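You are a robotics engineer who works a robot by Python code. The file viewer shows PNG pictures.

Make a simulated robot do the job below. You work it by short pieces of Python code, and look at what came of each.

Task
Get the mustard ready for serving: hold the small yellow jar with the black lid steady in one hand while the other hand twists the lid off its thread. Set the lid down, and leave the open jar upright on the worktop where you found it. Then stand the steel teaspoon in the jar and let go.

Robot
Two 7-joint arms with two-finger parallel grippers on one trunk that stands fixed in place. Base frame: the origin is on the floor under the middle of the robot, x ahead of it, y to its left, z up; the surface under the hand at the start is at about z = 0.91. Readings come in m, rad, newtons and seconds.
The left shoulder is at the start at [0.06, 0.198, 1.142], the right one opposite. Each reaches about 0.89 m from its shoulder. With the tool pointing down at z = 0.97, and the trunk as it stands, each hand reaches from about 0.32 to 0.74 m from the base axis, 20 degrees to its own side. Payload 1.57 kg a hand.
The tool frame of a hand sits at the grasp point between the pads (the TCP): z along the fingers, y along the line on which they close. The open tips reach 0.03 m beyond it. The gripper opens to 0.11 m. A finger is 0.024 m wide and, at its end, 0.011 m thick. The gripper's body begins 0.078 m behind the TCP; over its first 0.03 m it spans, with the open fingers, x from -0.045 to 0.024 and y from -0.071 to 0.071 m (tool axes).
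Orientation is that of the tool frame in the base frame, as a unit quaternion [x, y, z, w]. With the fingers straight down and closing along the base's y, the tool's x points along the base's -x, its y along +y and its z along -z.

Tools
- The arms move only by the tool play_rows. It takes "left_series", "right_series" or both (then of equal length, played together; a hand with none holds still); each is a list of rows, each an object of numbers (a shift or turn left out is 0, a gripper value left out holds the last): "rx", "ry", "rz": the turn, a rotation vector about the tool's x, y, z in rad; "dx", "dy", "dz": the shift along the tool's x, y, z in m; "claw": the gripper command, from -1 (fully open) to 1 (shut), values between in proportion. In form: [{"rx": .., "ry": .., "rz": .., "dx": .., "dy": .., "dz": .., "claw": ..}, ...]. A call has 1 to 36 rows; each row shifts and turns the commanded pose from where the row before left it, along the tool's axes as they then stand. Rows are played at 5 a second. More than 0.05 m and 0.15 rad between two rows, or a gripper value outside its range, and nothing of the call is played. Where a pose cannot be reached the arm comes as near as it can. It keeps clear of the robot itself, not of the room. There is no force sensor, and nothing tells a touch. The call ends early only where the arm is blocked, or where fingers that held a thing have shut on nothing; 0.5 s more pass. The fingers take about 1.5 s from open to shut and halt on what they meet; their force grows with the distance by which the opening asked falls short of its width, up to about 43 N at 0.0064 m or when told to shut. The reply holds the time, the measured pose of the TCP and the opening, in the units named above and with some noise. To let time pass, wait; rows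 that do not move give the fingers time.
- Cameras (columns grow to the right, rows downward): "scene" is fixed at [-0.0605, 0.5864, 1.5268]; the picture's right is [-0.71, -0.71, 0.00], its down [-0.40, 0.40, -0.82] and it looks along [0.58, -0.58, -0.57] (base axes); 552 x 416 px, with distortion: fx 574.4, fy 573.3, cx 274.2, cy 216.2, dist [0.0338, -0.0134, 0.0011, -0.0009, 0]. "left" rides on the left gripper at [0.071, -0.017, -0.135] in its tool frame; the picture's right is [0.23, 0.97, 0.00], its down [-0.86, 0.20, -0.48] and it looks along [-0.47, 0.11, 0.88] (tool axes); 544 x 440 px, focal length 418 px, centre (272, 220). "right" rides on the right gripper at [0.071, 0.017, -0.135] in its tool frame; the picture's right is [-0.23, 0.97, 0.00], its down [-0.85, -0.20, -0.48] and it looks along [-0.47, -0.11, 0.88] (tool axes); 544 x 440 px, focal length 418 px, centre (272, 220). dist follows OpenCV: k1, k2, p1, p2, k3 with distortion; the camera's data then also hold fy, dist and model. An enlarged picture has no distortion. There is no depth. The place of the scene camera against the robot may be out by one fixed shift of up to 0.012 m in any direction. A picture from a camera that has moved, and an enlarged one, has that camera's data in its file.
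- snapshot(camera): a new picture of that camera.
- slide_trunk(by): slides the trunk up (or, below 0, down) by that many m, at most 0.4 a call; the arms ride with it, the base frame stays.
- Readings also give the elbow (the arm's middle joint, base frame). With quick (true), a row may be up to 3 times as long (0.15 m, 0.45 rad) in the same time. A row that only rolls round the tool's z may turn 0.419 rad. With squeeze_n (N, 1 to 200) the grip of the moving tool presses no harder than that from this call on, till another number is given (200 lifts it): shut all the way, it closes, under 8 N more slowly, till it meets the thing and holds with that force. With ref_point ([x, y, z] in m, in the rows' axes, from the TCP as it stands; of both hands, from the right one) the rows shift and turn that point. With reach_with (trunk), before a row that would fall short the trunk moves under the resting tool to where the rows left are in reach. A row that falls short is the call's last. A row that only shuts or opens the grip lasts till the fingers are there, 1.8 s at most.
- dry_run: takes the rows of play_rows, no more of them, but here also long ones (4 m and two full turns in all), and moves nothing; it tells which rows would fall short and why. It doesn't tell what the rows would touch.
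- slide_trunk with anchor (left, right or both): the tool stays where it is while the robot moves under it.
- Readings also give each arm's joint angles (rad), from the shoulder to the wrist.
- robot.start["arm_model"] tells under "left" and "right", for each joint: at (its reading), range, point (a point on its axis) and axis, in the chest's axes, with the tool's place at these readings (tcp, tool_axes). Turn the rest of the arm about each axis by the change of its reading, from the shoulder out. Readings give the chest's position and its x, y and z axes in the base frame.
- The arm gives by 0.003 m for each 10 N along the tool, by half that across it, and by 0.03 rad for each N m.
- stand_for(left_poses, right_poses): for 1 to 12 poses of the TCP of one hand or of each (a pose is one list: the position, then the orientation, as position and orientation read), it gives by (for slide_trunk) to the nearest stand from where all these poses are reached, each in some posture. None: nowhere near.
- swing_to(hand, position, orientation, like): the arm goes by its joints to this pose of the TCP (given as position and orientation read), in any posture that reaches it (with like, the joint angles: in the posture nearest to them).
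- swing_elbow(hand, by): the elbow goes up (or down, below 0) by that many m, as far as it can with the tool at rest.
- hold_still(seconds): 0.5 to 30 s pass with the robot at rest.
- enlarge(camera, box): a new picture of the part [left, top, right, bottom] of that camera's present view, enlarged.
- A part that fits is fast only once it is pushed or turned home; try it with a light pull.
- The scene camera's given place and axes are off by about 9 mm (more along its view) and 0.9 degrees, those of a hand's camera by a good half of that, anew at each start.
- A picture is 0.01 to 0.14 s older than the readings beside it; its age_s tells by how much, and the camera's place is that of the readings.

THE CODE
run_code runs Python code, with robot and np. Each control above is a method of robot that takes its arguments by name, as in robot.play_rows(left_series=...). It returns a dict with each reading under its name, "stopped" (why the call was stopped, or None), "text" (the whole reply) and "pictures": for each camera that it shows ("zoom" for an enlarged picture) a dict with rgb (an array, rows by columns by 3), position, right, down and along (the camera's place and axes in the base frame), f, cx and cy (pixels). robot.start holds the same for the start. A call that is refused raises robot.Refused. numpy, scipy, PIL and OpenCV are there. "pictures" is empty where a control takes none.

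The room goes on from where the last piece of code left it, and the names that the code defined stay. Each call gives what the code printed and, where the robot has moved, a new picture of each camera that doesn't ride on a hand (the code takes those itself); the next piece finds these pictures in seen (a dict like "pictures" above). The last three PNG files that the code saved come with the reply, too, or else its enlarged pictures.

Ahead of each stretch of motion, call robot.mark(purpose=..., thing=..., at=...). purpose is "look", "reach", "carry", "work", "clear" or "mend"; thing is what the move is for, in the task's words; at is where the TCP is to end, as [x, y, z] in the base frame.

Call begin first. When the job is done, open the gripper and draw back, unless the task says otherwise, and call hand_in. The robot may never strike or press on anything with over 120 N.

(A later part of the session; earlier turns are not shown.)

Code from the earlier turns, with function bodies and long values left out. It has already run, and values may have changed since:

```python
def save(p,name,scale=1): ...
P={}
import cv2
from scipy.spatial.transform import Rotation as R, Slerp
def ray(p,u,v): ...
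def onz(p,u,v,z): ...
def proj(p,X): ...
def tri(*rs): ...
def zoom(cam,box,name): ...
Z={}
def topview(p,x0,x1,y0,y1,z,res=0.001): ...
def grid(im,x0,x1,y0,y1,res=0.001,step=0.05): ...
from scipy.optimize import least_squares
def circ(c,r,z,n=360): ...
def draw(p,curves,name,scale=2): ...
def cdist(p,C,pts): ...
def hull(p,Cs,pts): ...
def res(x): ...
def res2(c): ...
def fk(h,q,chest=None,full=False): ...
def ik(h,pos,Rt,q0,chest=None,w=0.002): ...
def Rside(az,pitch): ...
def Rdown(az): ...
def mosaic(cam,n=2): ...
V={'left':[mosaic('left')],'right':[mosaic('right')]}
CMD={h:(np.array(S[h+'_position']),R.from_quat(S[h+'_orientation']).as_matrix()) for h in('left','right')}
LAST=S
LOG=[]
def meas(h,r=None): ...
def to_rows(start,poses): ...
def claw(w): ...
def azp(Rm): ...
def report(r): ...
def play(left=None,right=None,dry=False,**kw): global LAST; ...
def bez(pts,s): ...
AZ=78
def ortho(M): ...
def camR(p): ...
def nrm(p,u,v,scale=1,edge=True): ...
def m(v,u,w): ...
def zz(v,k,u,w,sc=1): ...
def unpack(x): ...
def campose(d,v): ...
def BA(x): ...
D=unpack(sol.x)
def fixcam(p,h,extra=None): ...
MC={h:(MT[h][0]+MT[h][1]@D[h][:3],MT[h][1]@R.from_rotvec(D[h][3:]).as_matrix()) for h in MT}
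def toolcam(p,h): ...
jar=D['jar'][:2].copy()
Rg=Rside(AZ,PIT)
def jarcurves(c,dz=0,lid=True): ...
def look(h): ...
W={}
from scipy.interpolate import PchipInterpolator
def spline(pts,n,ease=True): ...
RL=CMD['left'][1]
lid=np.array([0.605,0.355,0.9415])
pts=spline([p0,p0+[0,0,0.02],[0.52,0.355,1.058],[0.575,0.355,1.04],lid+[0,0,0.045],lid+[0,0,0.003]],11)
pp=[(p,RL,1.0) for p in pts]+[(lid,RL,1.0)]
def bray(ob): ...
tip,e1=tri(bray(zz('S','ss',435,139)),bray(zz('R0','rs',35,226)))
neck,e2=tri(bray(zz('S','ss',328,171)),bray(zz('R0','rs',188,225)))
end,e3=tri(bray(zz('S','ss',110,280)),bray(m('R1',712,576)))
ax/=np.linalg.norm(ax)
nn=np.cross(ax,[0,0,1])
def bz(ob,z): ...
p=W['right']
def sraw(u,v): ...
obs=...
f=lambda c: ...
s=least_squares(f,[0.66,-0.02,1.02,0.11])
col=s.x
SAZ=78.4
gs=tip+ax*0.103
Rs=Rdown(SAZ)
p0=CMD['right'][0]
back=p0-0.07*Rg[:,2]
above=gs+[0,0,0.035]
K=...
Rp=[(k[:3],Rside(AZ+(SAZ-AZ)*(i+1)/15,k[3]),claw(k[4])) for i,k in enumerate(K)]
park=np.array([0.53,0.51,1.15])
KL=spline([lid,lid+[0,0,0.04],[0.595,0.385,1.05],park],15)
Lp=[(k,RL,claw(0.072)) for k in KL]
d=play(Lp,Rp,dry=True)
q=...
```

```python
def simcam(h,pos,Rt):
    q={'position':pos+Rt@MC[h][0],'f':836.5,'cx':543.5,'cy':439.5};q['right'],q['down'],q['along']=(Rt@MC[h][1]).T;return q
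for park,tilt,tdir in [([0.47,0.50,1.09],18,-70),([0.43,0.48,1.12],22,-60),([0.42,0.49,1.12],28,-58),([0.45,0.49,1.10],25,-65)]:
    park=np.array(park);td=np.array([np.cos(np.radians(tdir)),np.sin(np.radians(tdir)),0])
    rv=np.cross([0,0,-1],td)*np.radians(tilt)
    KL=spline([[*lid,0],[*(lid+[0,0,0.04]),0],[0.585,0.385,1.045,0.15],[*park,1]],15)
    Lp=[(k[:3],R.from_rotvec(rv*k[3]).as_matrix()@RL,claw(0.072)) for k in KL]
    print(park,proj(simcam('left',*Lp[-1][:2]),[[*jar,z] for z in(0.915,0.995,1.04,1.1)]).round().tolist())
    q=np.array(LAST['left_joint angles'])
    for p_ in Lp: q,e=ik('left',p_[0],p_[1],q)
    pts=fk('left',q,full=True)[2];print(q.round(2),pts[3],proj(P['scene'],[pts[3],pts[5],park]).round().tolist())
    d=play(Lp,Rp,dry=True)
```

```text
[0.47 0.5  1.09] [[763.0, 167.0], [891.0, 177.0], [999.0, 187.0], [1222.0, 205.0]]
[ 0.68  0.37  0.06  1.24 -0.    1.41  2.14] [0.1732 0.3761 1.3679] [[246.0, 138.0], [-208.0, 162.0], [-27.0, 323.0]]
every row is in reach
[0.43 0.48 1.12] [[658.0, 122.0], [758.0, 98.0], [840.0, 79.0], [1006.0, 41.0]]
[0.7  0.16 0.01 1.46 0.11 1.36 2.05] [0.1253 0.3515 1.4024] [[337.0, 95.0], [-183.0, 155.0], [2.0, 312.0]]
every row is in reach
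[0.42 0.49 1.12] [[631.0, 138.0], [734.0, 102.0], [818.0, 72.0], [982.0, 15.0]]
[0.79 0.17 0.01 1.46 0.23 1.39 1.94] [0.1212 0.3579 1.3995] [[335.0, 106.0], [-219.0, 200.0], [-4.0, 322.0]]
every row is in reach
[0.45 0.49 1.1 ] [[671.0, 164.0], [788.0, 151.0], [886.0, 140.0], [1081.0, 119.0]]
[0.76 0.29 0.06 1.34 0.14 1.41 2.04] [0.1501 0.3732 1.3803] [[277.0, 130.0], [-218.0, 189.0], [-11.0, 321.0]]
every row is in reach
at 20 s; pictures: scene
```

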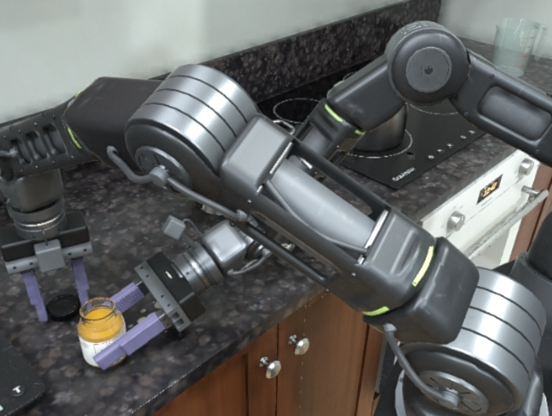

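```python
park=np.array([0.42,0.49,1.12]);td=np.array([np.cos(np.radians(-55)),np.sin(np.radians(-55)),0])
rv=np.cross([0,0,-1],td)*np.radians(28)
KL=spline([[*lid,0],[*(lid+[0,0,0.04]),0],[0.585,0.385,1.045,0.15],[*park,1]],15)
Lp=[(k[:3],R.from_rotvec(rv*k[3]).as_matrix()@RL,claw(0.072)) for k in KL]
d=play(Lp,Rp,dry=True)
assert 'every row' in d['text']
robot.mark(purpose='clear',thing='black lid and open jar',at=[float(v) for v in lid])
r=play([(*CMD['left'],claw(0.072))],[(*CMD['right'],claw(0.085))])
assert r['left_grip_width']>0.066 and r['right_grip_width']>0.078
robot.mark(purpose='reach',thing='steel teaspoon',at=[float(v) for v in gs])
r=play(Lp,Rp)
for h in V:
    W[h]=look(h);draw(W[h],jarcurves(jar,lid=False)+[np.array([tip,neck,end,gs-[0,0,0.028]])],h+'.png',1)
```

```text
every row is in reach
t 21.9 stopped None chest [0.0021, 0.0019, 1.1421]
left [0.6032 0.3554 0.9423] [-19.9  90.2   0. ] err mm [-1.8  0.4  0.8] rot [0.001 0.004 0.001] w 0.0716 q [0.248, 0.754, 0.016, 1.237, -0.398, 1.098, 2.733] elbow [0.2903, 0.3222, 1.3108]
right [0.4849 0.349  0.9455] [78.1 20.   0.1] err mm [0.6 0.5 0.5] rot [ 0.    -0.001  0.001] w 0.0845 q [-0.705, 1.199, -0.113, 1.56, 2.152, 0.693, 0.405] elbow [0.2905, -0.0457, 1.2812]
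t 25.3 stopped None chest [0.0011, 0.0019, 1.1423]
left [0.4178 0.4913 1.1211] [-23.   66.   15.5] err mm [-2.2  1.3  1.1] rot [0.005 0.004 0.003] w 0.0716 q [0.798, 0.134, 0.014, 1.499, 0.232, 1.356, 1.932] elbow [0.1108, 0.3514, 1.4038]
right [0.489  0.0961 0.9771] [78.4 90.1  0.1] err mm [ 1.4 -0.4  1.1] rot [-0.002 -0.001 -0.   ] w 0.0316 q [-1.183, 1.072, -0.878, 1.478, 0.511, 1.094, 2.049] elbow [0.1902, -0.0056, 1.3478]
left tcp from cam [0.4197 0.4914 1.1217] [-22.8  66.   15.5]
right tcp from cam [0.4899 0.0976 0.9776] [78.4 90.1 -0.2]
at 25 s; pictures: scene, left.png, right.png
```

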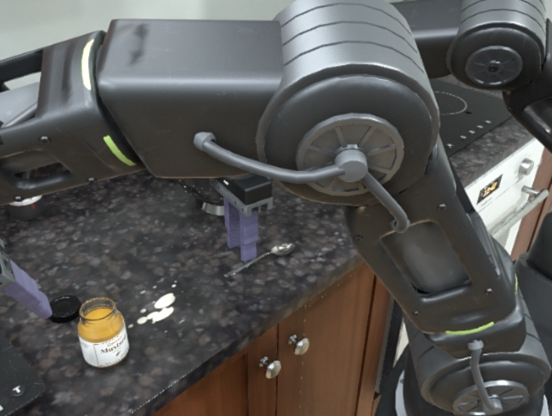

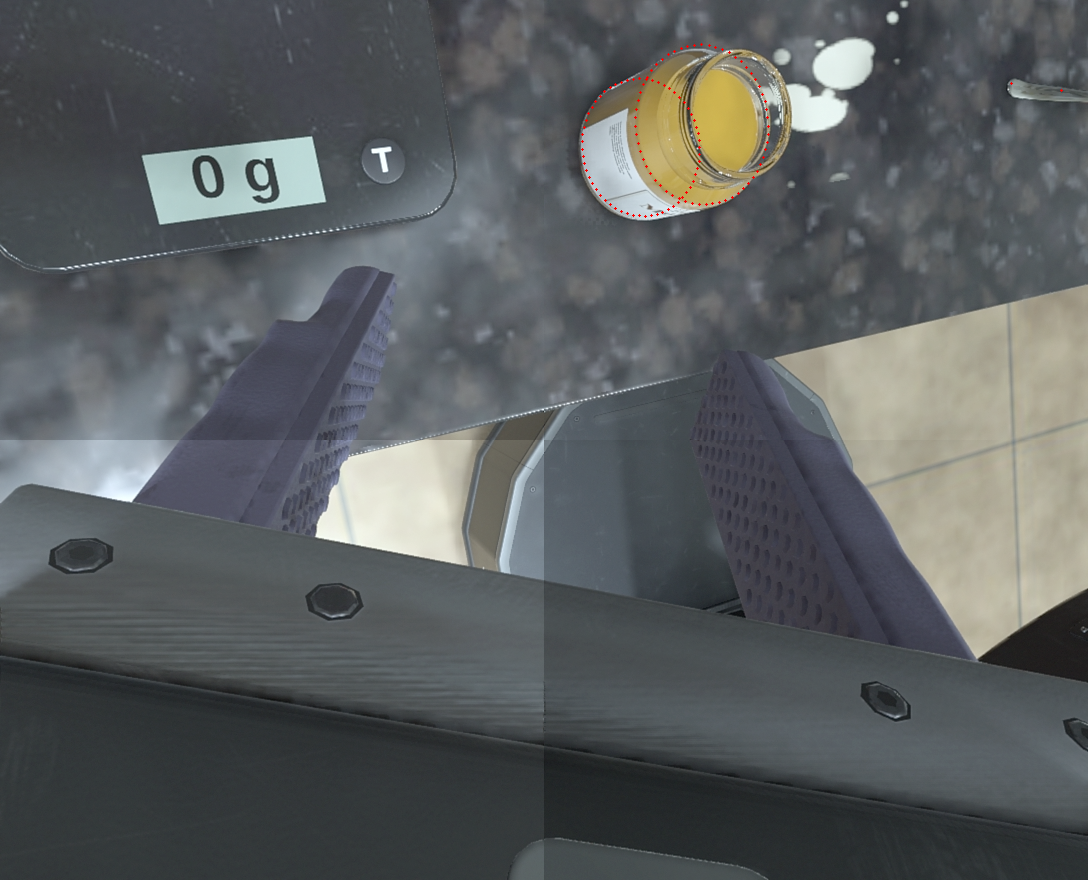

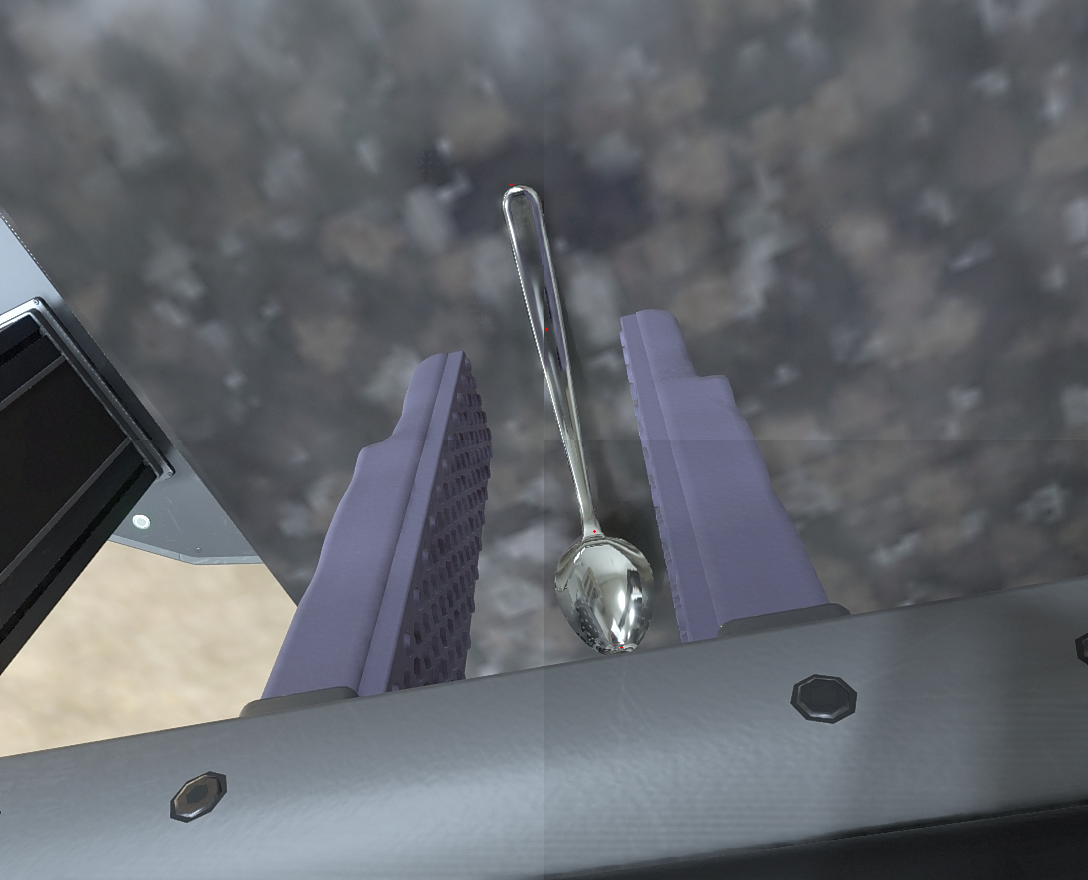

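```python
p=W['right'];Wab=p
e_=onz(p,520,185,0.9135);n_=onz(p,593,534,0.9207);g_=onz(p,548,330,0.914)
print(e_,n_,g_,np.degrees(np.arctan2(*(e_-n_)[[1,0]])))
SAZ=float(np.degrees(np.arctan2(*(e_-n_)[[1,0]])))
CMD['right']=(np.array([0.4899,0.0976,0.9771]),CMD['right'][1])
gs=np.array([g_[0],g_[1],0.9405]);Rs=Rdown(SAZ)
r=play(None,[(bez([CMD['right'][0],gs],s),Rs,claw(0.032-0.008*s)) for s in(0.4,0.75,0.93,1)])
W['right']=look('right');draw(W['right'],[np.array([e_,n_,g_])],'right.png',1)
Z['sg']=zoom('scene',[205,225,305,300],'s.png');save(Z['sg'],'s.png',2)
```

```text
[0.4968 0.1308 0.9135] [0.4761 0.0398 0.9207] [0.4882 0.0964 0.914 ] 77.20663363507273
t 27.3 stopped None chest [0.0013, 0.0019, 1.1423]
left [0.418  0.4913 1.1209] [-22.9  66.   15.5] err mm [-2.   1.3  0.9] rot [0.004 0.005 0.005] w 0.0716 q [0.798, 0.134, 0.014, 1.499, 0.23, 1.356, 1.932] elbow [0.1108, 0.3514, 1.4038]
right [0.4867 0.0949 0.9403] [77.1 90.1  0.3] err mm [-1.5 -1.5 -0.2] rot [-0.002 -0.004 -0.002] w 0.0243 q [-1.162, 1.114, -0.846, 1.518, 0.543, 1.007, 2.047] elbow [0.1999, -0.0002, 1.3352]
right tcp from cam [0.4865 0.0945 0.9398] [77.  90.   0.1]
s.png (417, 552, 3) {'position': array([-0.0605,  0.5864,  1.5268]), 'right': array([-0.7076, -0.7066,  0.    ]), 'down': array([-0.401 ,  0.4016, -0.8233]), 'along': array([ 0.5817, -0.5826, -0.5676]), 'f': 3172.8, 'cx': 381.9, 'cy': -47.4, 'age_s': 0.097}
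at 27 s; pictures: scene, right.png, s.png
```

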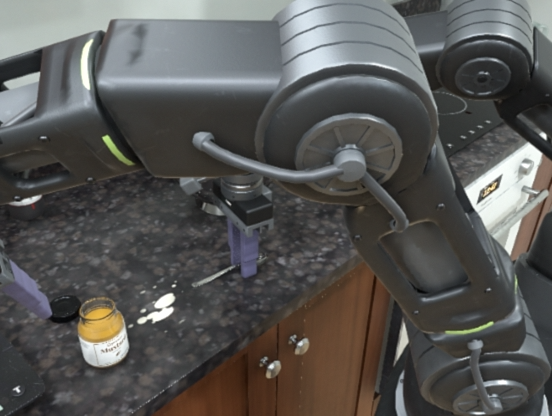

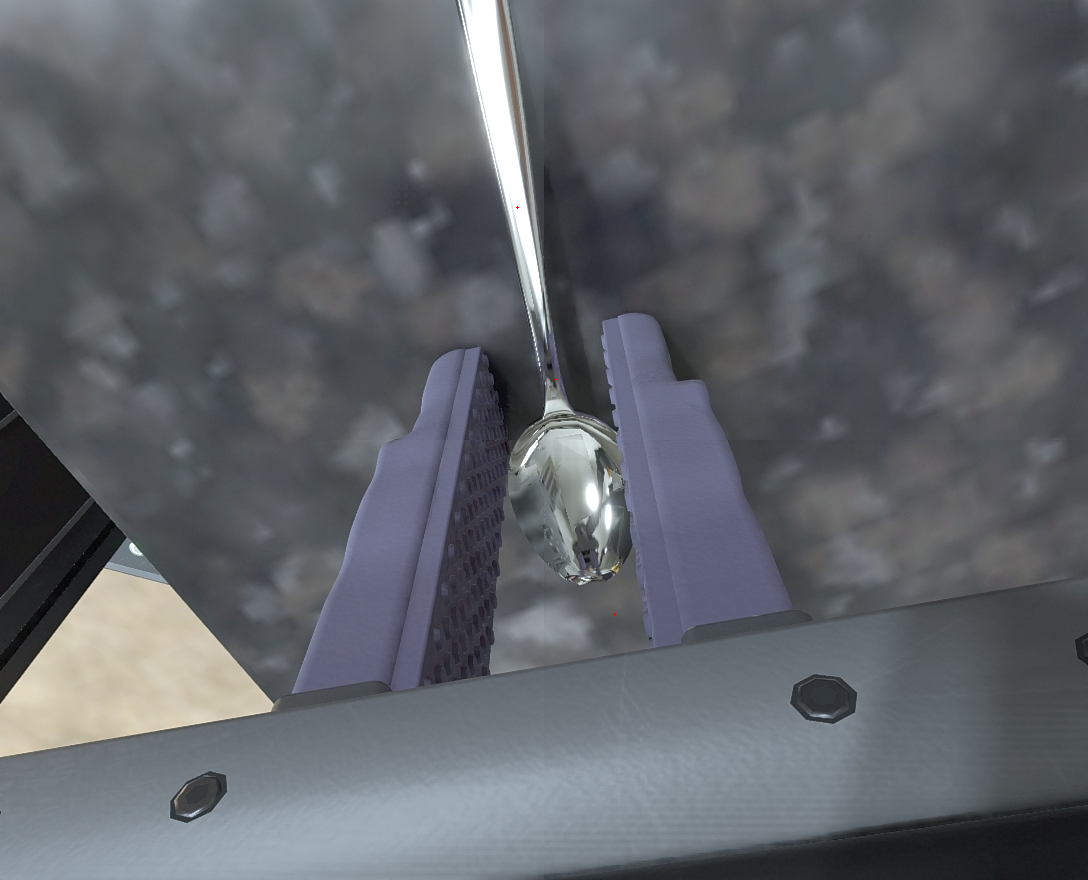

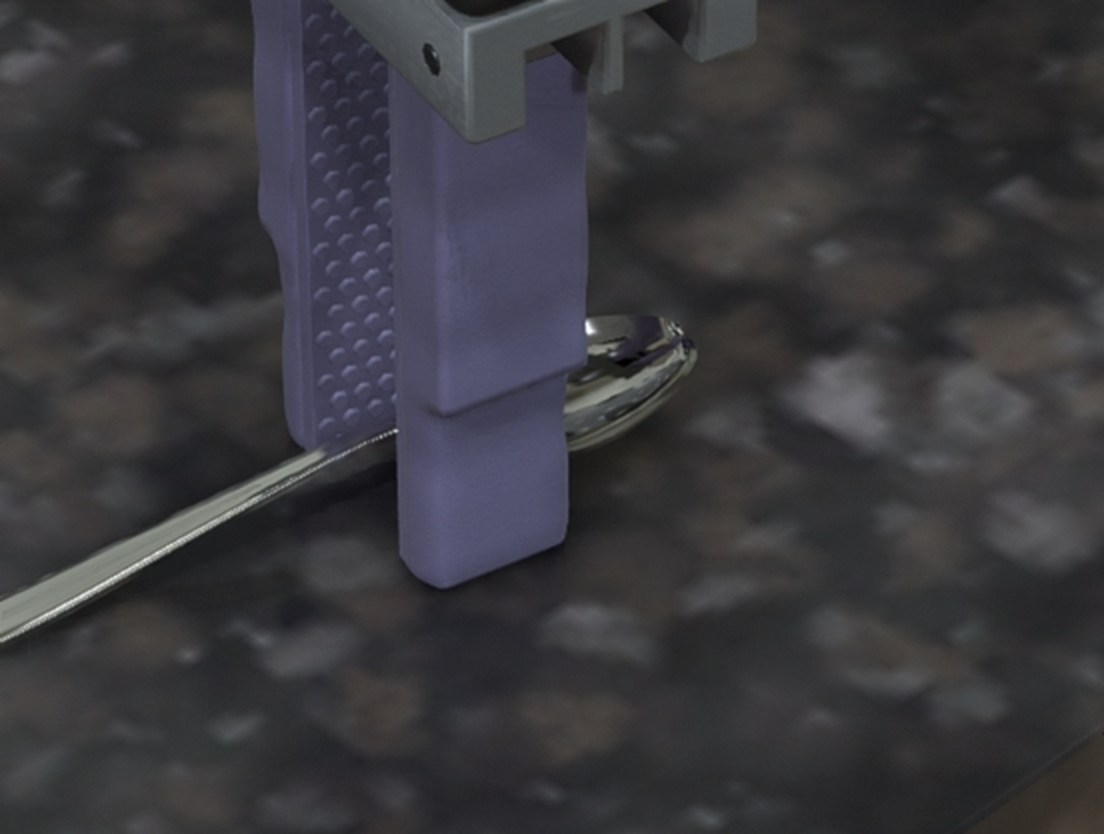

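```python
Z['s2']=zoom('scene',[175,230,285,310],'s.png');draw(Z['s2'],[],'s.png',2)
W['left']=look('left');draw(W['left'],jarcurves(jar,lid=False),'left.png',1)
p=look('right');print('change in right picture',np.abs(p['rgb'].astype(float)-W['right']['rgb']).mean())
n2=onz(p,558,410,0.9207);t2=onz(p,590,583,0.9171);h2=onz(p,484,2,0.913)
print(n2,t2,h2,np.degrees(np.arctan2(*(h2-n2)[[1,0]])),np.linalg.norm(n2-t2),n2-n_)
```

```text
s.png (417, 552, 3) {'position': array([-0.0605,  0.5864,  1.5268]), 'right': array([-0.7076, -0.7066,  0.    ]), 'down': array([-0.401 ,  0.4016, -0.8233]), 'along': array([ 0.5817, -0.5826, -0.5676]), 'f': 2887.6, 'cx': 497.7, 'cy': -62.0, 'age_s': 0.097}
left tcp from cam [0.4199 0.4914 1.1215] [-22.8  66.1  15.5]
right tcp from cam [0.4865 0.0945 0.9398] [77.  90.   0.1]
change in right picture 4.369208514371658
[0.487  0.0928 0.9207] [0.4738 0.0476 0.9171] [0.5069 0.1634 0.913 ] 74.25105442245861 0.047189492036994025 [0.0109 0.053  0.    ]
at 27 s; pictures: s.png, left.png
```

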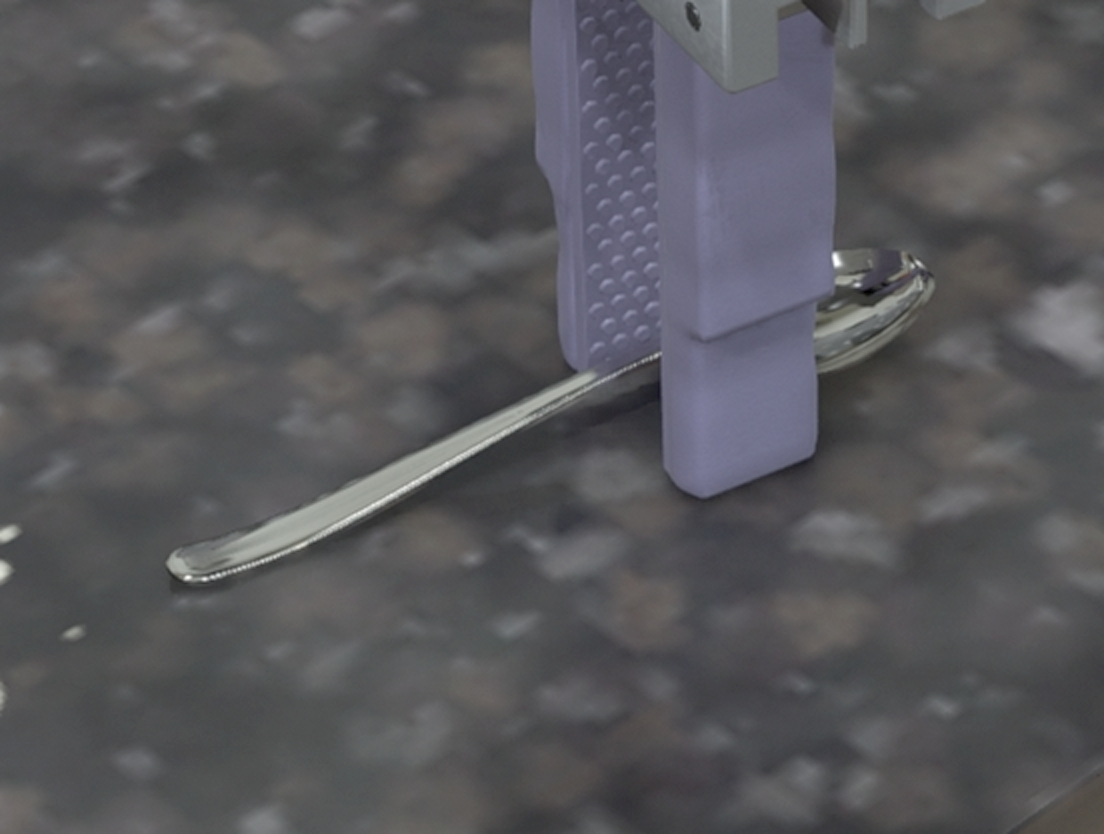

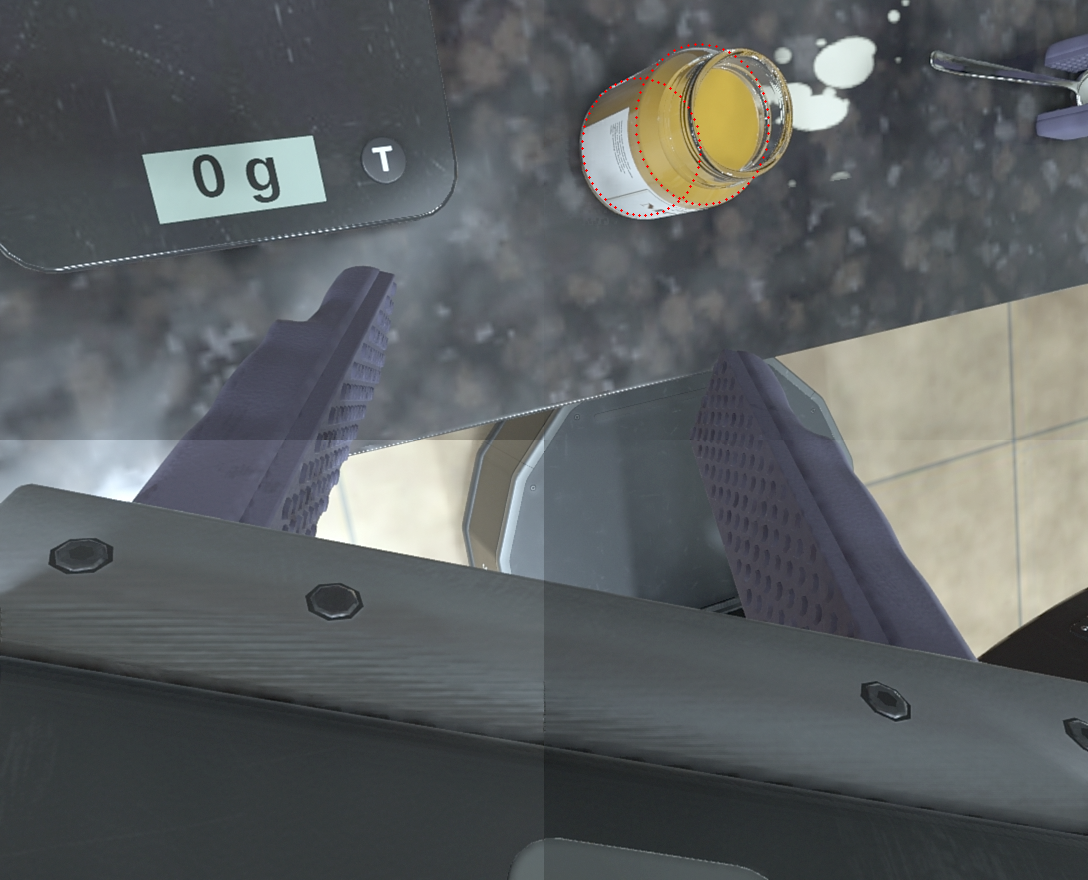

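```python
SAZ=74.25;ax=np.array([np.cos(np.radians(SAZ)),np.sin(np.radians(SAZ)),0])
print('end by left cam',onz(W['left'],931,59,0.9135),'expected',n2+0.0933*ax)
CMD['right']=(np.array([0.4865,0.0945,0.9402]),CMD['right'][1])
p0=CMD['right'][0]
gs=n2+0.057*ax;gs[2]=0.9397;Rs=Rdown(SAZ)
robot.mark(purpose='mend',thing='steel teaspoon',at=[float(v) for v in gs])
pp=[(p0+(gs-p0)*s+[0,0,dz],Rdown(77.2+(SAZ-77.2)*s),claw(0.028)) for s,dz in[(0.1,0.004),(0.45,0.007),(0.85,0.006),(1,0.002),(1,0)]]
r=play(None,pp)
W['right']=look('right');draw(W['right'],[np.array([n2,t2,h2])],'right.png',1)
Z['s3']=zoom('scene',[175,230,285,310],'s.png');draw(Z['s3'],[],'s.png',2)
```

```text
end by left cam [0.5107 0.1868 0.9135] expected [0.5124 0.1826 0.9207]
t 28.5 stopped None chest [0.0008, 0.0019, 1.1424]
left [0.4177 0.4911 1.1213] [-22.9  66.   15.5] err mm [-2.3  1.1  1.3] rot [0.004 0.005 0.005] w 0.0716 q [0.796, 0.134, 0.014, 1.499, 0.23, 1.356, 1.932] elbow [0.1108, 0.3514, 1.4038]
right [0.5025 0.1482 0.942 ] [74.3 90.   0. ] err mm [0.  0.5 2.3] rot [-0.     0.     0.001] w 0.0281 q [-1.127, 1.239, -0.822, 1.262, 0.557, 1.122, 2.204] elbow [0.2115, 0.0163, 1.3033]
right tcp from cam [0.502  0.1491 0.9433] [74.2 90.1 -0.1]
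s.png (417, 552, 3) {'position': array([-0.0605,  0.5864,  1.5268]), 'right': array([-0.7076, -0.7066,  0.    ]), 'down': array([-0.401 ,  0.4016, -0.8233]), 'along': array([ 0.5817, -0.5826, -0.5676]), 'f': 2887.6, 'cx': 497.7, 'cy': -62.0, 'age_s': 0.091}
at 29 s; pictures: scene, right.png, s.png
```

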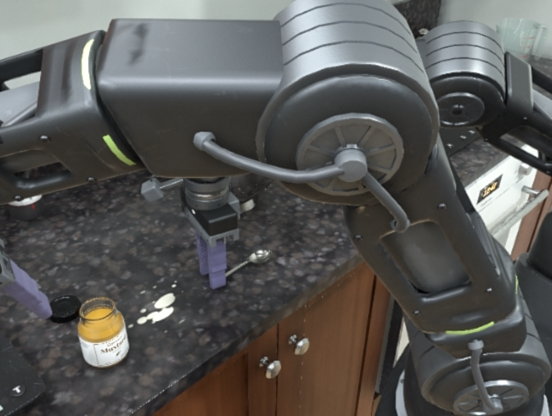

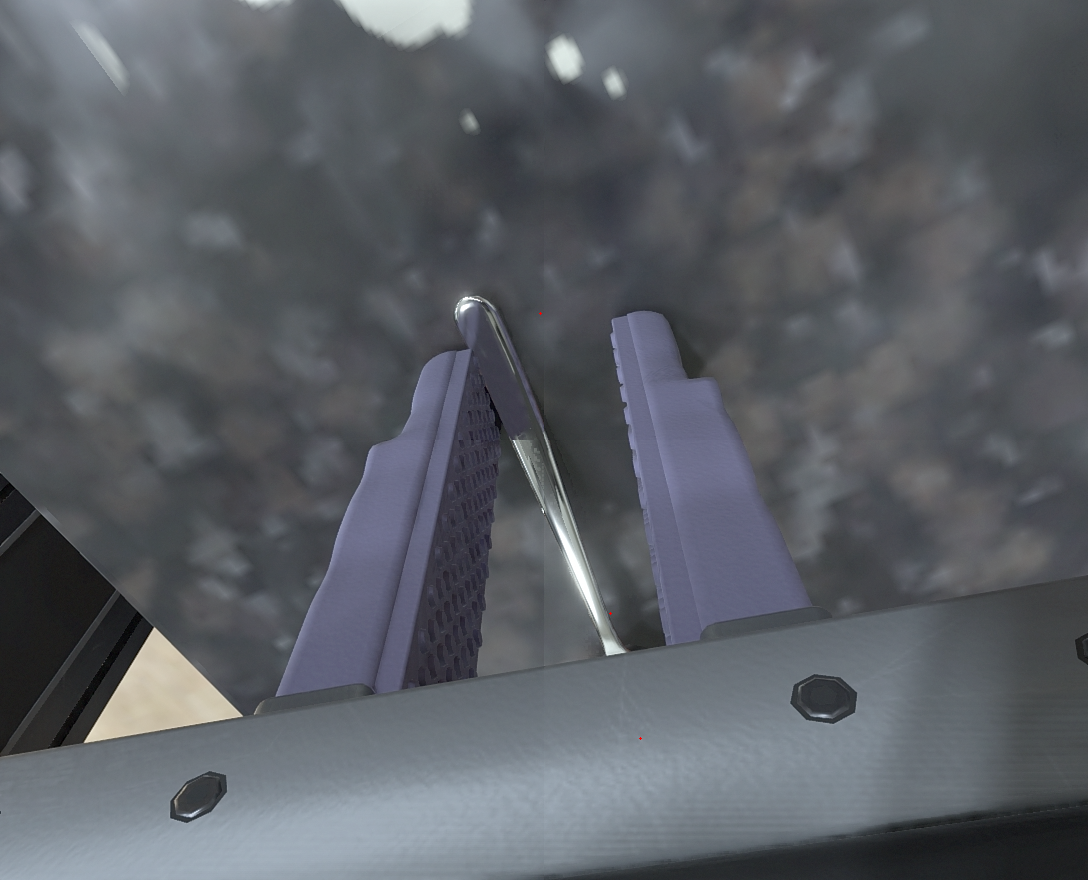

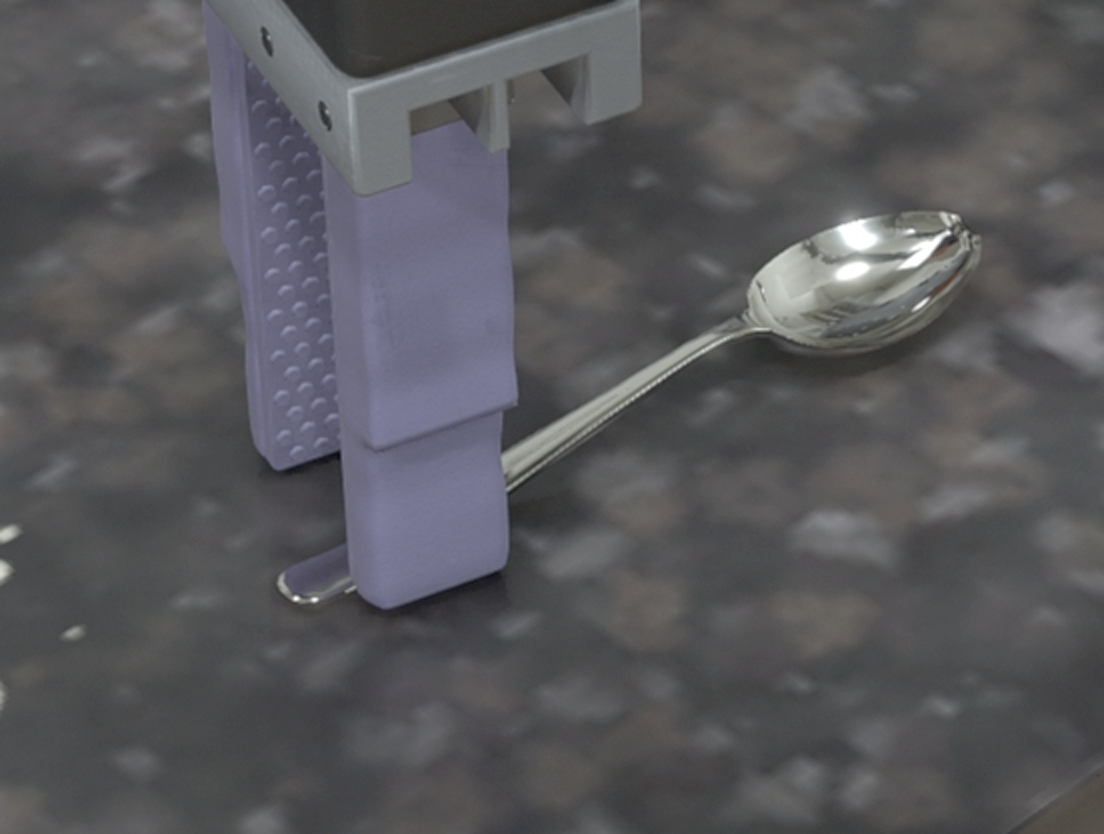

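```python
Z['r4']=zoom('right',[200,130,350,250],'a.png');draw(Z['r4'],[],'a.png',2)
Z['l4']=zoom('left',[450,5,544,80],'b.png');draw(Z['l4'],[],'b.png',2)
p=W['right']
e3=onz(p,470,296,0.9135);n3=onz(p,617,655,0.9207);g3=onz(p,530,440,0.914)
print(e3,n3,g3,np.degrees(np.arctan2(*(e3-n3)[[1,0]])),np.linalg.norm(e3-n3))
print('end',tri(ray(p,470,296),bray(zz('S','s3',281,592,2))),'neck',tri(ray(p,617,655),bray(zz('S','s3',755,320,2))))
print('tip',bz(zz('S','s3',975,230,2),0.9171))
for k,q in(('K',(469,121)),('H',(565,58)),('I',(614,82))):print(k,D['s'+k],onz(p,*q,0.911))
print(fk('right',LOG[-1]['right_joint angles'],LOG[-1]['chest position'])[0],fk('right',LOG[-2]['right_joint angles'],LOG[-2]['chest position'])[0])
```

```text
a.png (440, 544, 3) {'position': array([0.5367, 0.213 , 1.0776]), 'right': array([ 0.8747, -0.4846,  0.0011]), 'down': array([-0.4257, -0.7673,  0.4795]), 'along': array([-0.2317, -0.4199, -0.8775]), 'f': 1516.8, 'cx': 261.1, 'cy': 328.8, 'age_s': 0.078}
b.png (440, 544, 3) {'position': array([0.4529, 0.5384, 1.2644]), 'right': array([-0.1634, -0.9239,  0.3459]), 'down': array([-0.9617,  0.2273,  0.1529]), 'along': array([-0.2199, -0.3077, -0.9257]), 'f': 2420.4, 'cx': -1030.1, 'cy': 1247.2, 'age_s': 0.073}
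[0.4965 0.1734 0.9135] [0.4826 0.0801 0.9207] [0.4912 0.1392 0.914 ] 81.5643812905241 0.09456715908644814
end (array([0.4966, 0.174 , 0.9128]), [0.0007812501726270108, 0.0007812501726270663]) neck (array([0.4837, 0.0832, 0.9234]), [0.000488753848759481, 0.0004887538487594577])
tip [0.4802 0.0354 0.9171]
K [0.514  0.2025] [0.513  0.2016 0.911 ]
H [0.5348 0.2038] [0.5334 0.2025 0.911 ]
I [0.5403 0.1958] [0.5393 0.1948 0.911 ]
[0.5014 0.1485 0.944 ] [0.4864 0.0931 0.9418]
at 29 s; pictures: a.png, b.png
```

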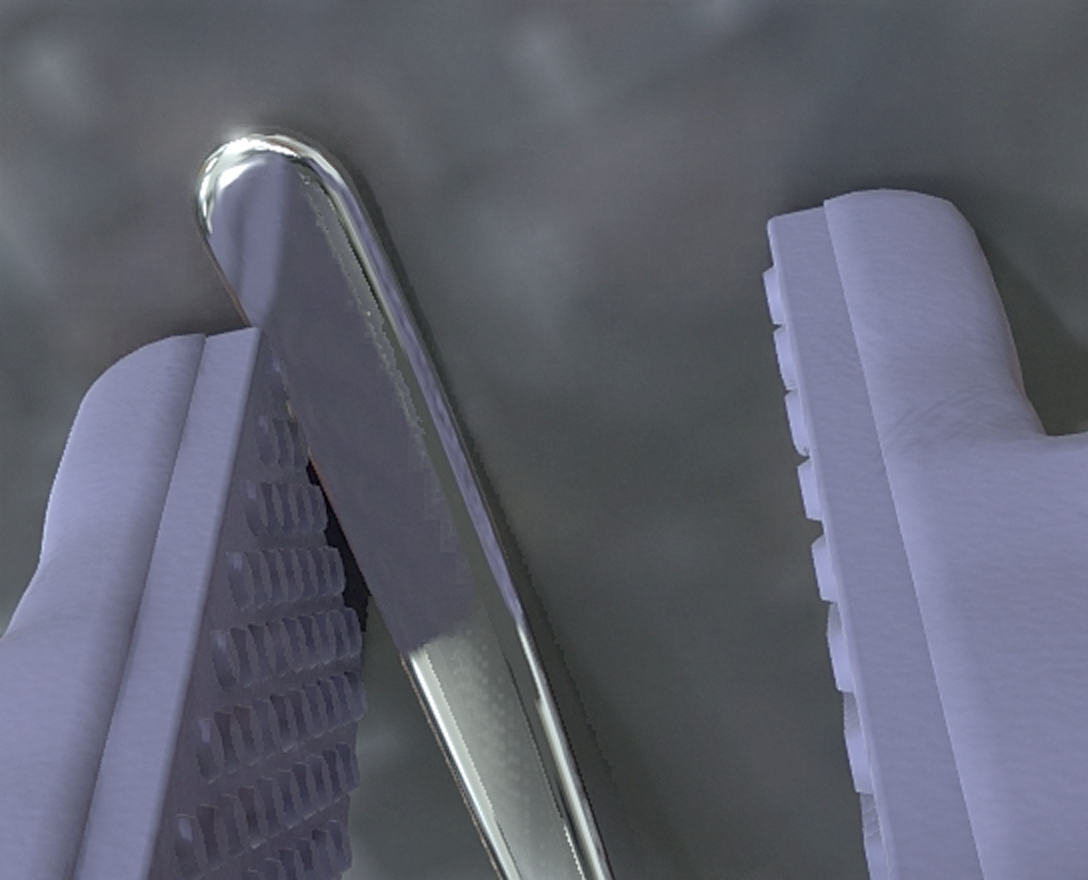

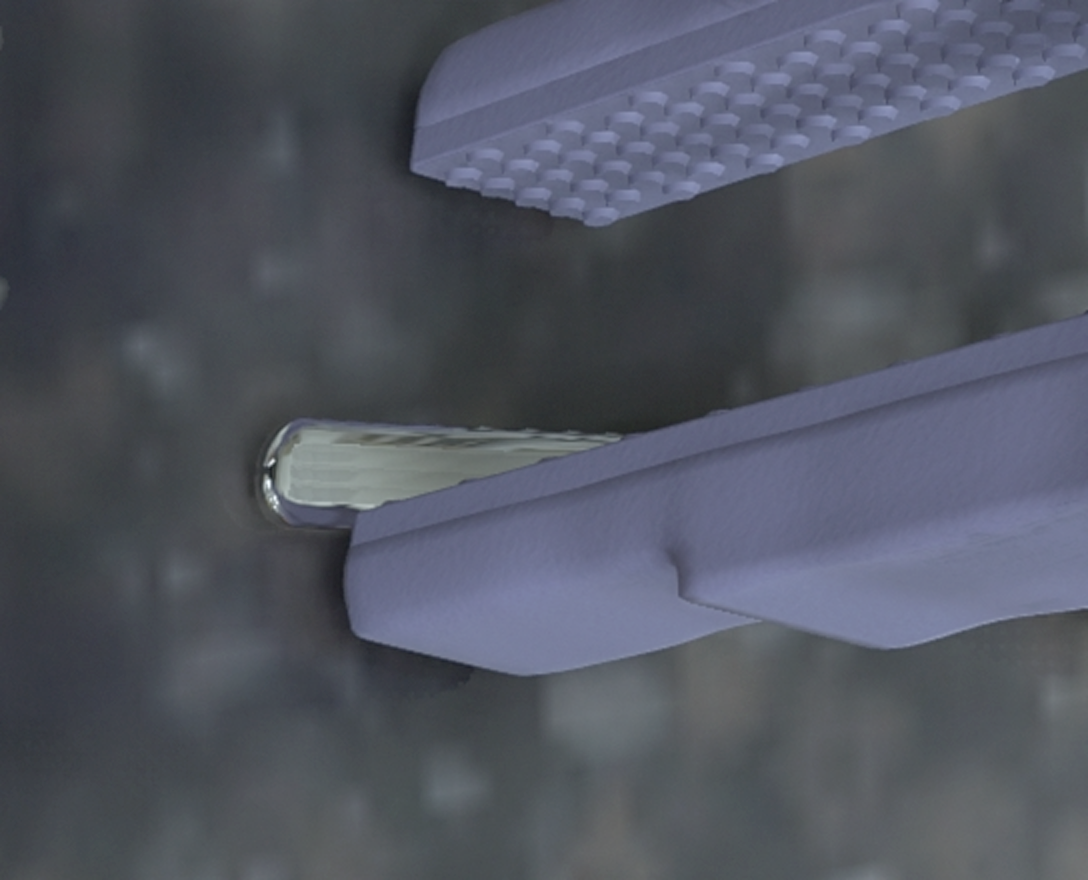

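```python
SAZ=81.6
CMD['right']=(np.array([0.5021,0.1488,0.9405]),CMD['right'][1])
p0=CMD['right'][0]
gs=np.array([0.4912,0.1392,0.940])
robot.mark(purpose='mend',thing='steel teaspoon',at=[float(v) for v in gs])
pp=[(p0+(gs-p0)*s+[0,0,dz],Rdown(74.25+(SAZ-74.25)*s),claw(0.028)) for s,dz in[(0.0,0.008),(0.55,0.011),(1,0.009)]]
r=play(None,pp)
W['right']=look('right');draw(W['right'],[np.array([e3,n3,g3])],'right.png',1)
Z['s3']=zoom('scene',[175,230,285,310],'s.png');draw(Z['s3'],[],'s.png',2)
```

```text
t 29.7 stopped None chest [0.0012, 0.0021, 1.1422]
left [0.4181 0.4913 1.121 ] [-22.9  66.   15.5] err mm [-1.9  1.3  1. ] rot [0.004 0.005 0.005] w 0.0716 q [0.796, 0.134, 0.014, 1.499, 0.23, 1.356, 1.932] elbow [0.1108, 0.3514, 1.4038]
right [0.491  0.1386 0.9483] [81.9 90.1 -0.1] err mm [-0.2 -0.6 -0.7] rot [-0.001  0.002  0.005] w 0.0281 q [-1.148, 1.178, -0.805, 1.349, 0.522, 1.091, 2.07] elbow [0.2044, 0.0075, 1.3189]
right tcp from cam [0.4925 0.1378 0.9486] [81.9 90.1 -0.2]
s.png (417, 552, 3) {'position': array([-0.0605,  0.5864,  1.5268]), 'right': array([-0.7076, -0.7066,  0.    ]), 'down': array([-0.401 ,  0.4016, -0.8233]), 'along': array([ 0.5817, -0.5826, -0.5676]), 'f': 2887.6, 'cx': 497.7, 'cy': -62.0, 'age_s': 0.07}
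at 30 s; pictures: scene, right.png, s.png
```

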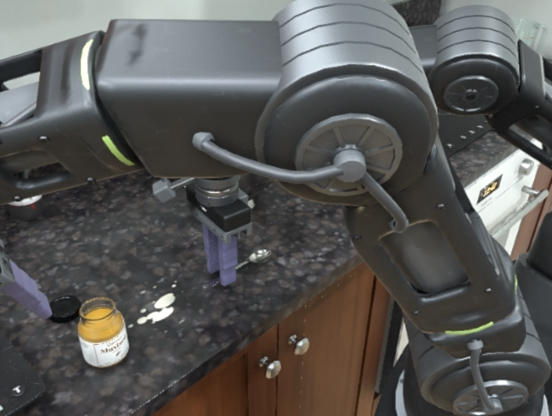

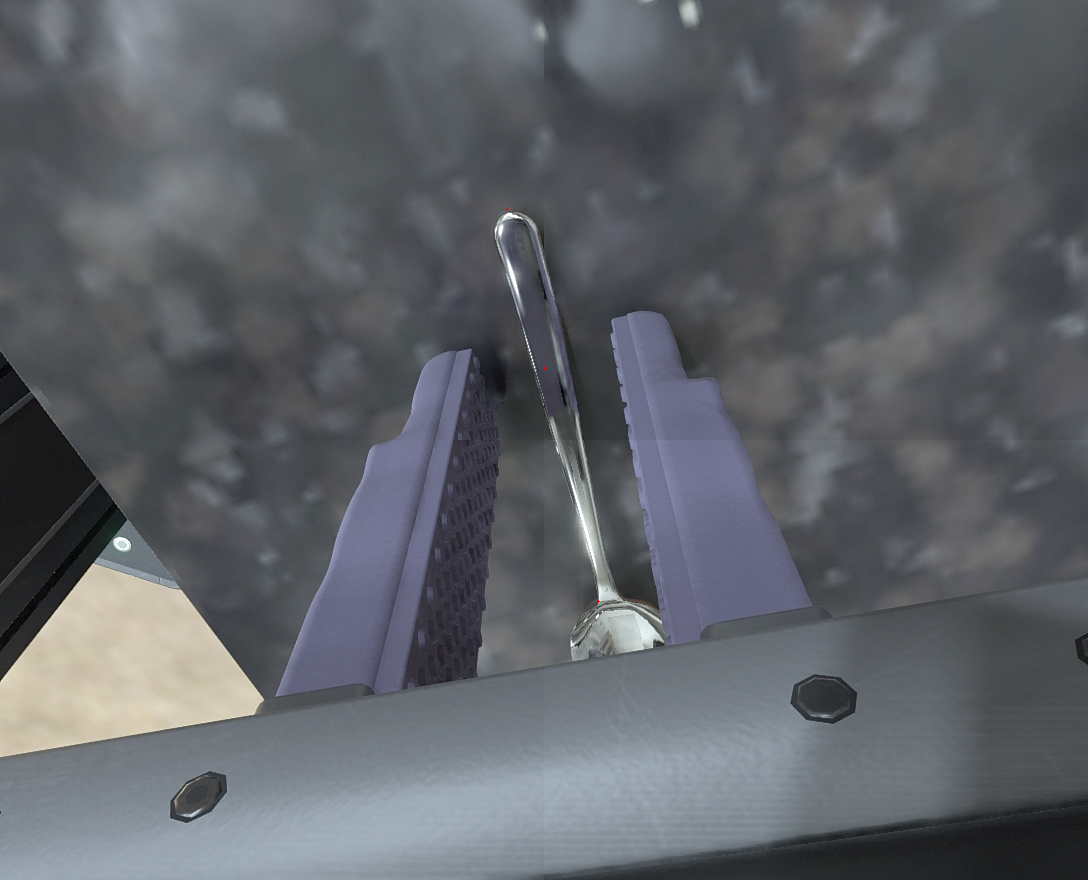

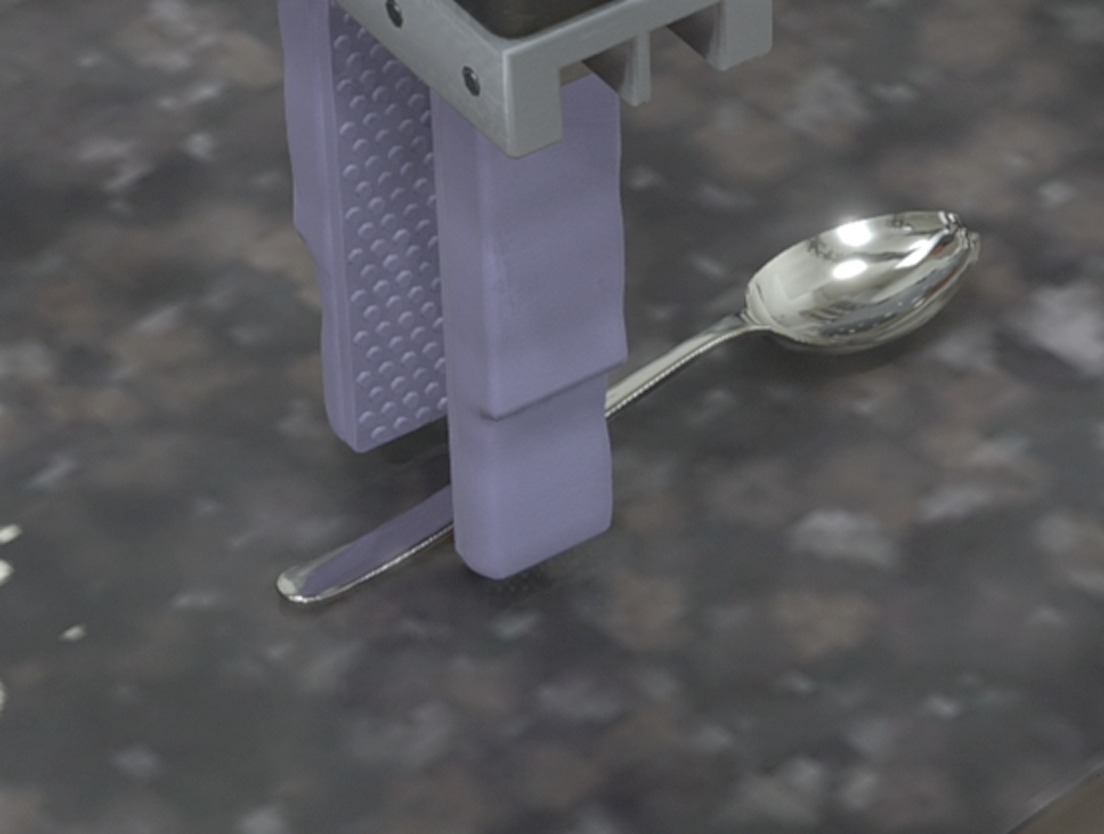

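```python
CMD['right']=(np.array([0.4915,0.1384,0.9486]),CMD['right'][1])
gs=np.array([0.4916,0.139,0.940]);Rs=Rdown(82)
robot.mark(purpose='reach',thing='steel teaspoon',at=[float(v) for v in gs])
r=play(None,[(bez([CMD['right'][0],gs],s),Rs,claw(0.024)) for s in(0.7,1)])
W['right']=look('right');draw(W['right'],[np.array([e3,n3,g3])],'right.png',1)
Z['s3']=zoom('scene',[175,230,285,310],'s.png');draw(Z['s3'],[],'s.png',2)
print(fk('right',LOG[-1]['right_joint angles'],LOG[-1]['chest position'])[0])
```

```text
t 30.5 stopped None chest [0.001, 0.0019, 1.1423]
left [0.4179 0.4911 1.1211] [-22.9  66.   15.5] err mm [-2.1  1.1  1.1] rot [0.004 0.005 0.005] w 0.0716 q [0.796, 0.134, 0.014, 1.499, 0.23, 1.356, 1.932] elbow [0.1108, 0.3514, 1.4038]
right [0.4928 0.1395 0.9403] [81.9 90.2 -0.1] err mm [1.2 0.5 0.3] rot [-0.004  0.002 -0.002] w 0.0241 q [-1.14, 1.192, -0.798, 1.342, 0.525, 1.08, 2.07] elbow [0.2077, 0.0107, 1.3178]
right tcp from cam [0.4918 0.1397 0.9412] [81.9 90.1 -0.3]
s.png (417, 552, 3) {'position': array([-0.0605,  0.5864,  1.5268]), 'right': array([-0.7076, -0.7066,  0.    ]), 'down': array([-0.401 ,  0.4016, -0.8233]), 'along': array([ 0.5817, -0.5826, -0.5676]), 'f': 2887.6, 'cx': 497.7, 'cy': -62.0, 'age_s': 0.083}
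[0.4916 0.1391 0.9429]
at 31 s; pictures: scene, right.png, s.png
```

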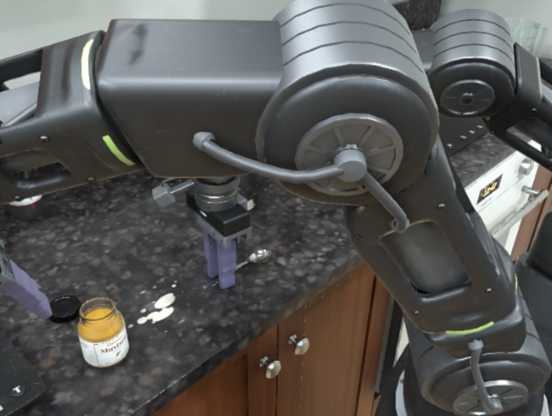

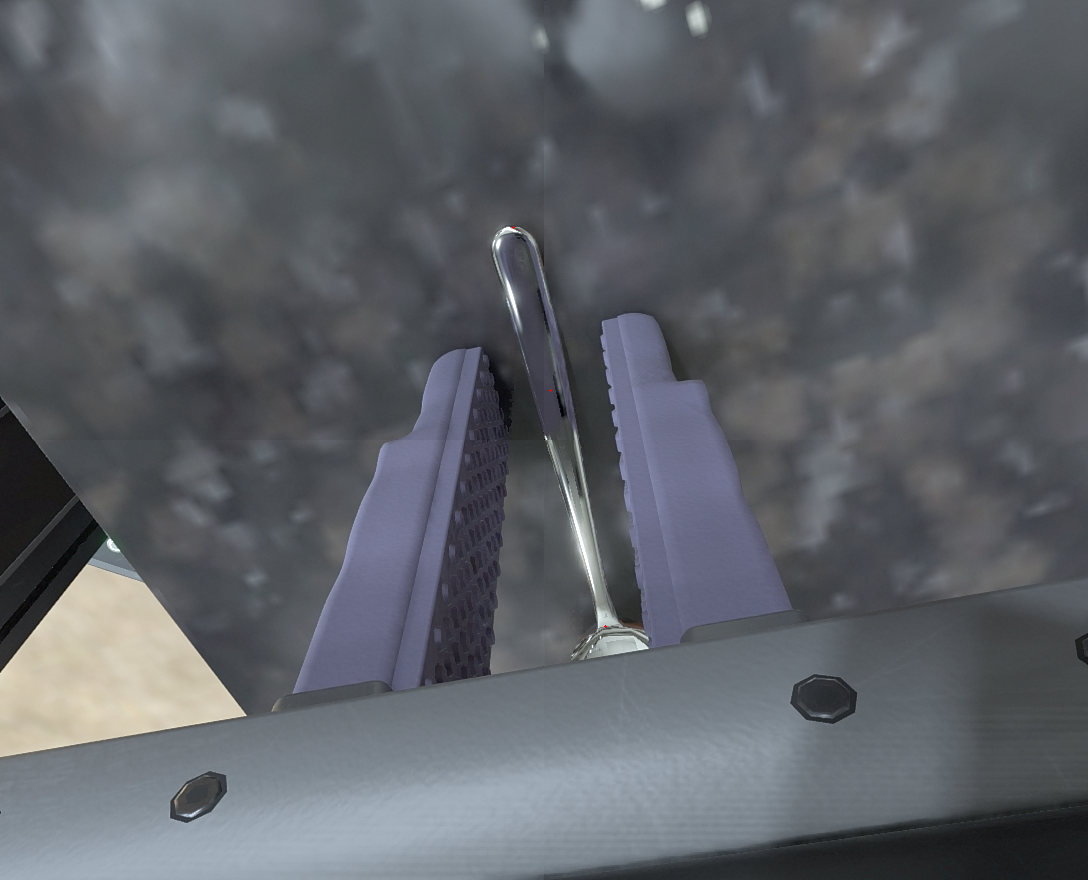

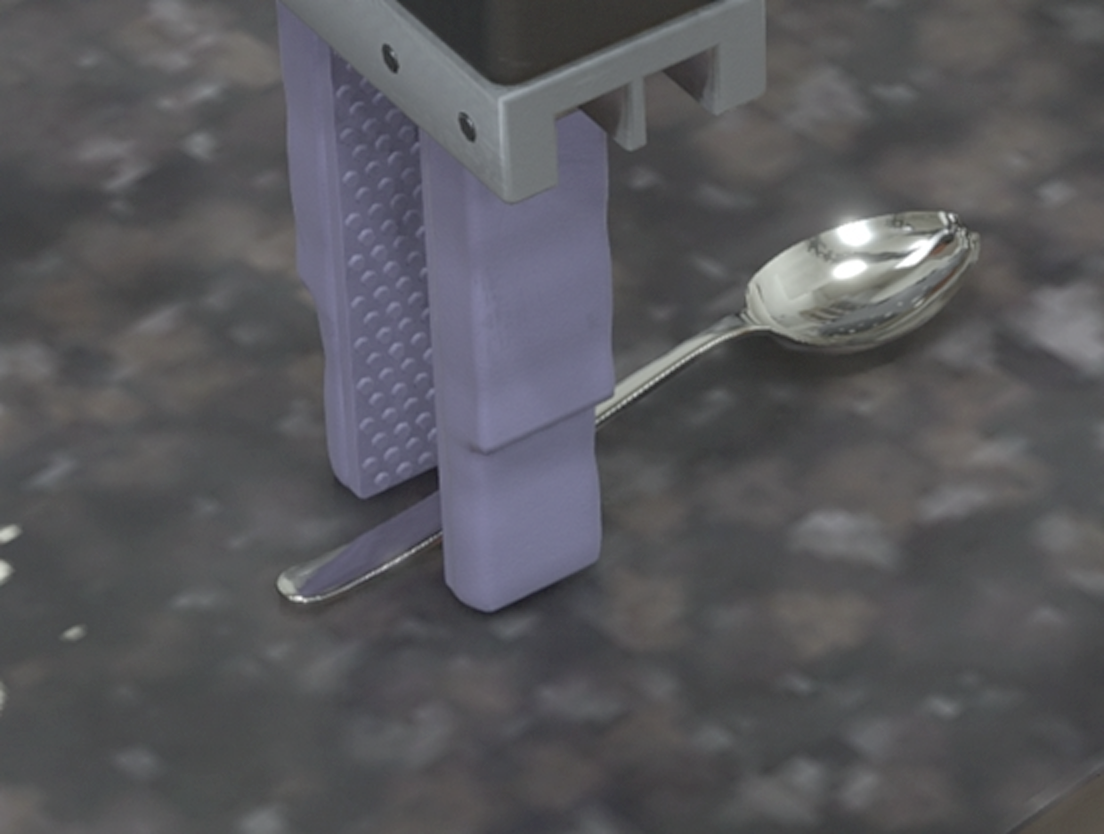

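```python
r=play(None,[(*CMD['right'],1.0)],squeeze_n=25)
W['right']=look('right');draw(W['right'],[np.array([e3,n3,g3])],'right.png',1);Wgrip=W['right']
Z['s3']=zoom('scene',[175,230,285,310],'s.png');draw(Z['s3'],[],'s.png',2)
```

```text
t 31.8 stopped None chest [0.0012, 0.0021, 1.1423]
left [0.4181 0.4912 1.121 ] [-22.9  66.   15.5] err mm [-1.9  1.2  1. ] rot [0.004 0.005 0.005] w 0.0716 q [0.796, 0.134, 0.014, 1.499, 0.23, 1.356, 1.932] elbow [0.1108, 0.3514, 1.4038]
right [0.4932 0.1395 0.9402] [81.8 90.   0. ] err mm [1.6 0.5 0.2] rot [-0.     0.    -0.003] w 0.0072 q [-1.14, 1.19, -0.796, 1.347, 0.525, 1.075, 2.066] elbow [0.2084, 0.0148, 1.3157]
right tcp from cam [0.4932 0.14   0.9401] [81.9 89.9 -0.1]
s.png (417, 552, 3) {'position': array([-0.0605,  0.5864,  1.5268]), 'right': array([-0.7076, -0.7066,  0.    ]), 'down': array([-0.401 ,  0.4016, -0.8233]), 'along': array([ 0.5817, -0.5826, -0.5676]), 'f': 2887.6, 'cx': 497.7, 'cy': -62.0, 'age_s': 0.078}
at 32 s; pictures: scene, right.png, s.png
```

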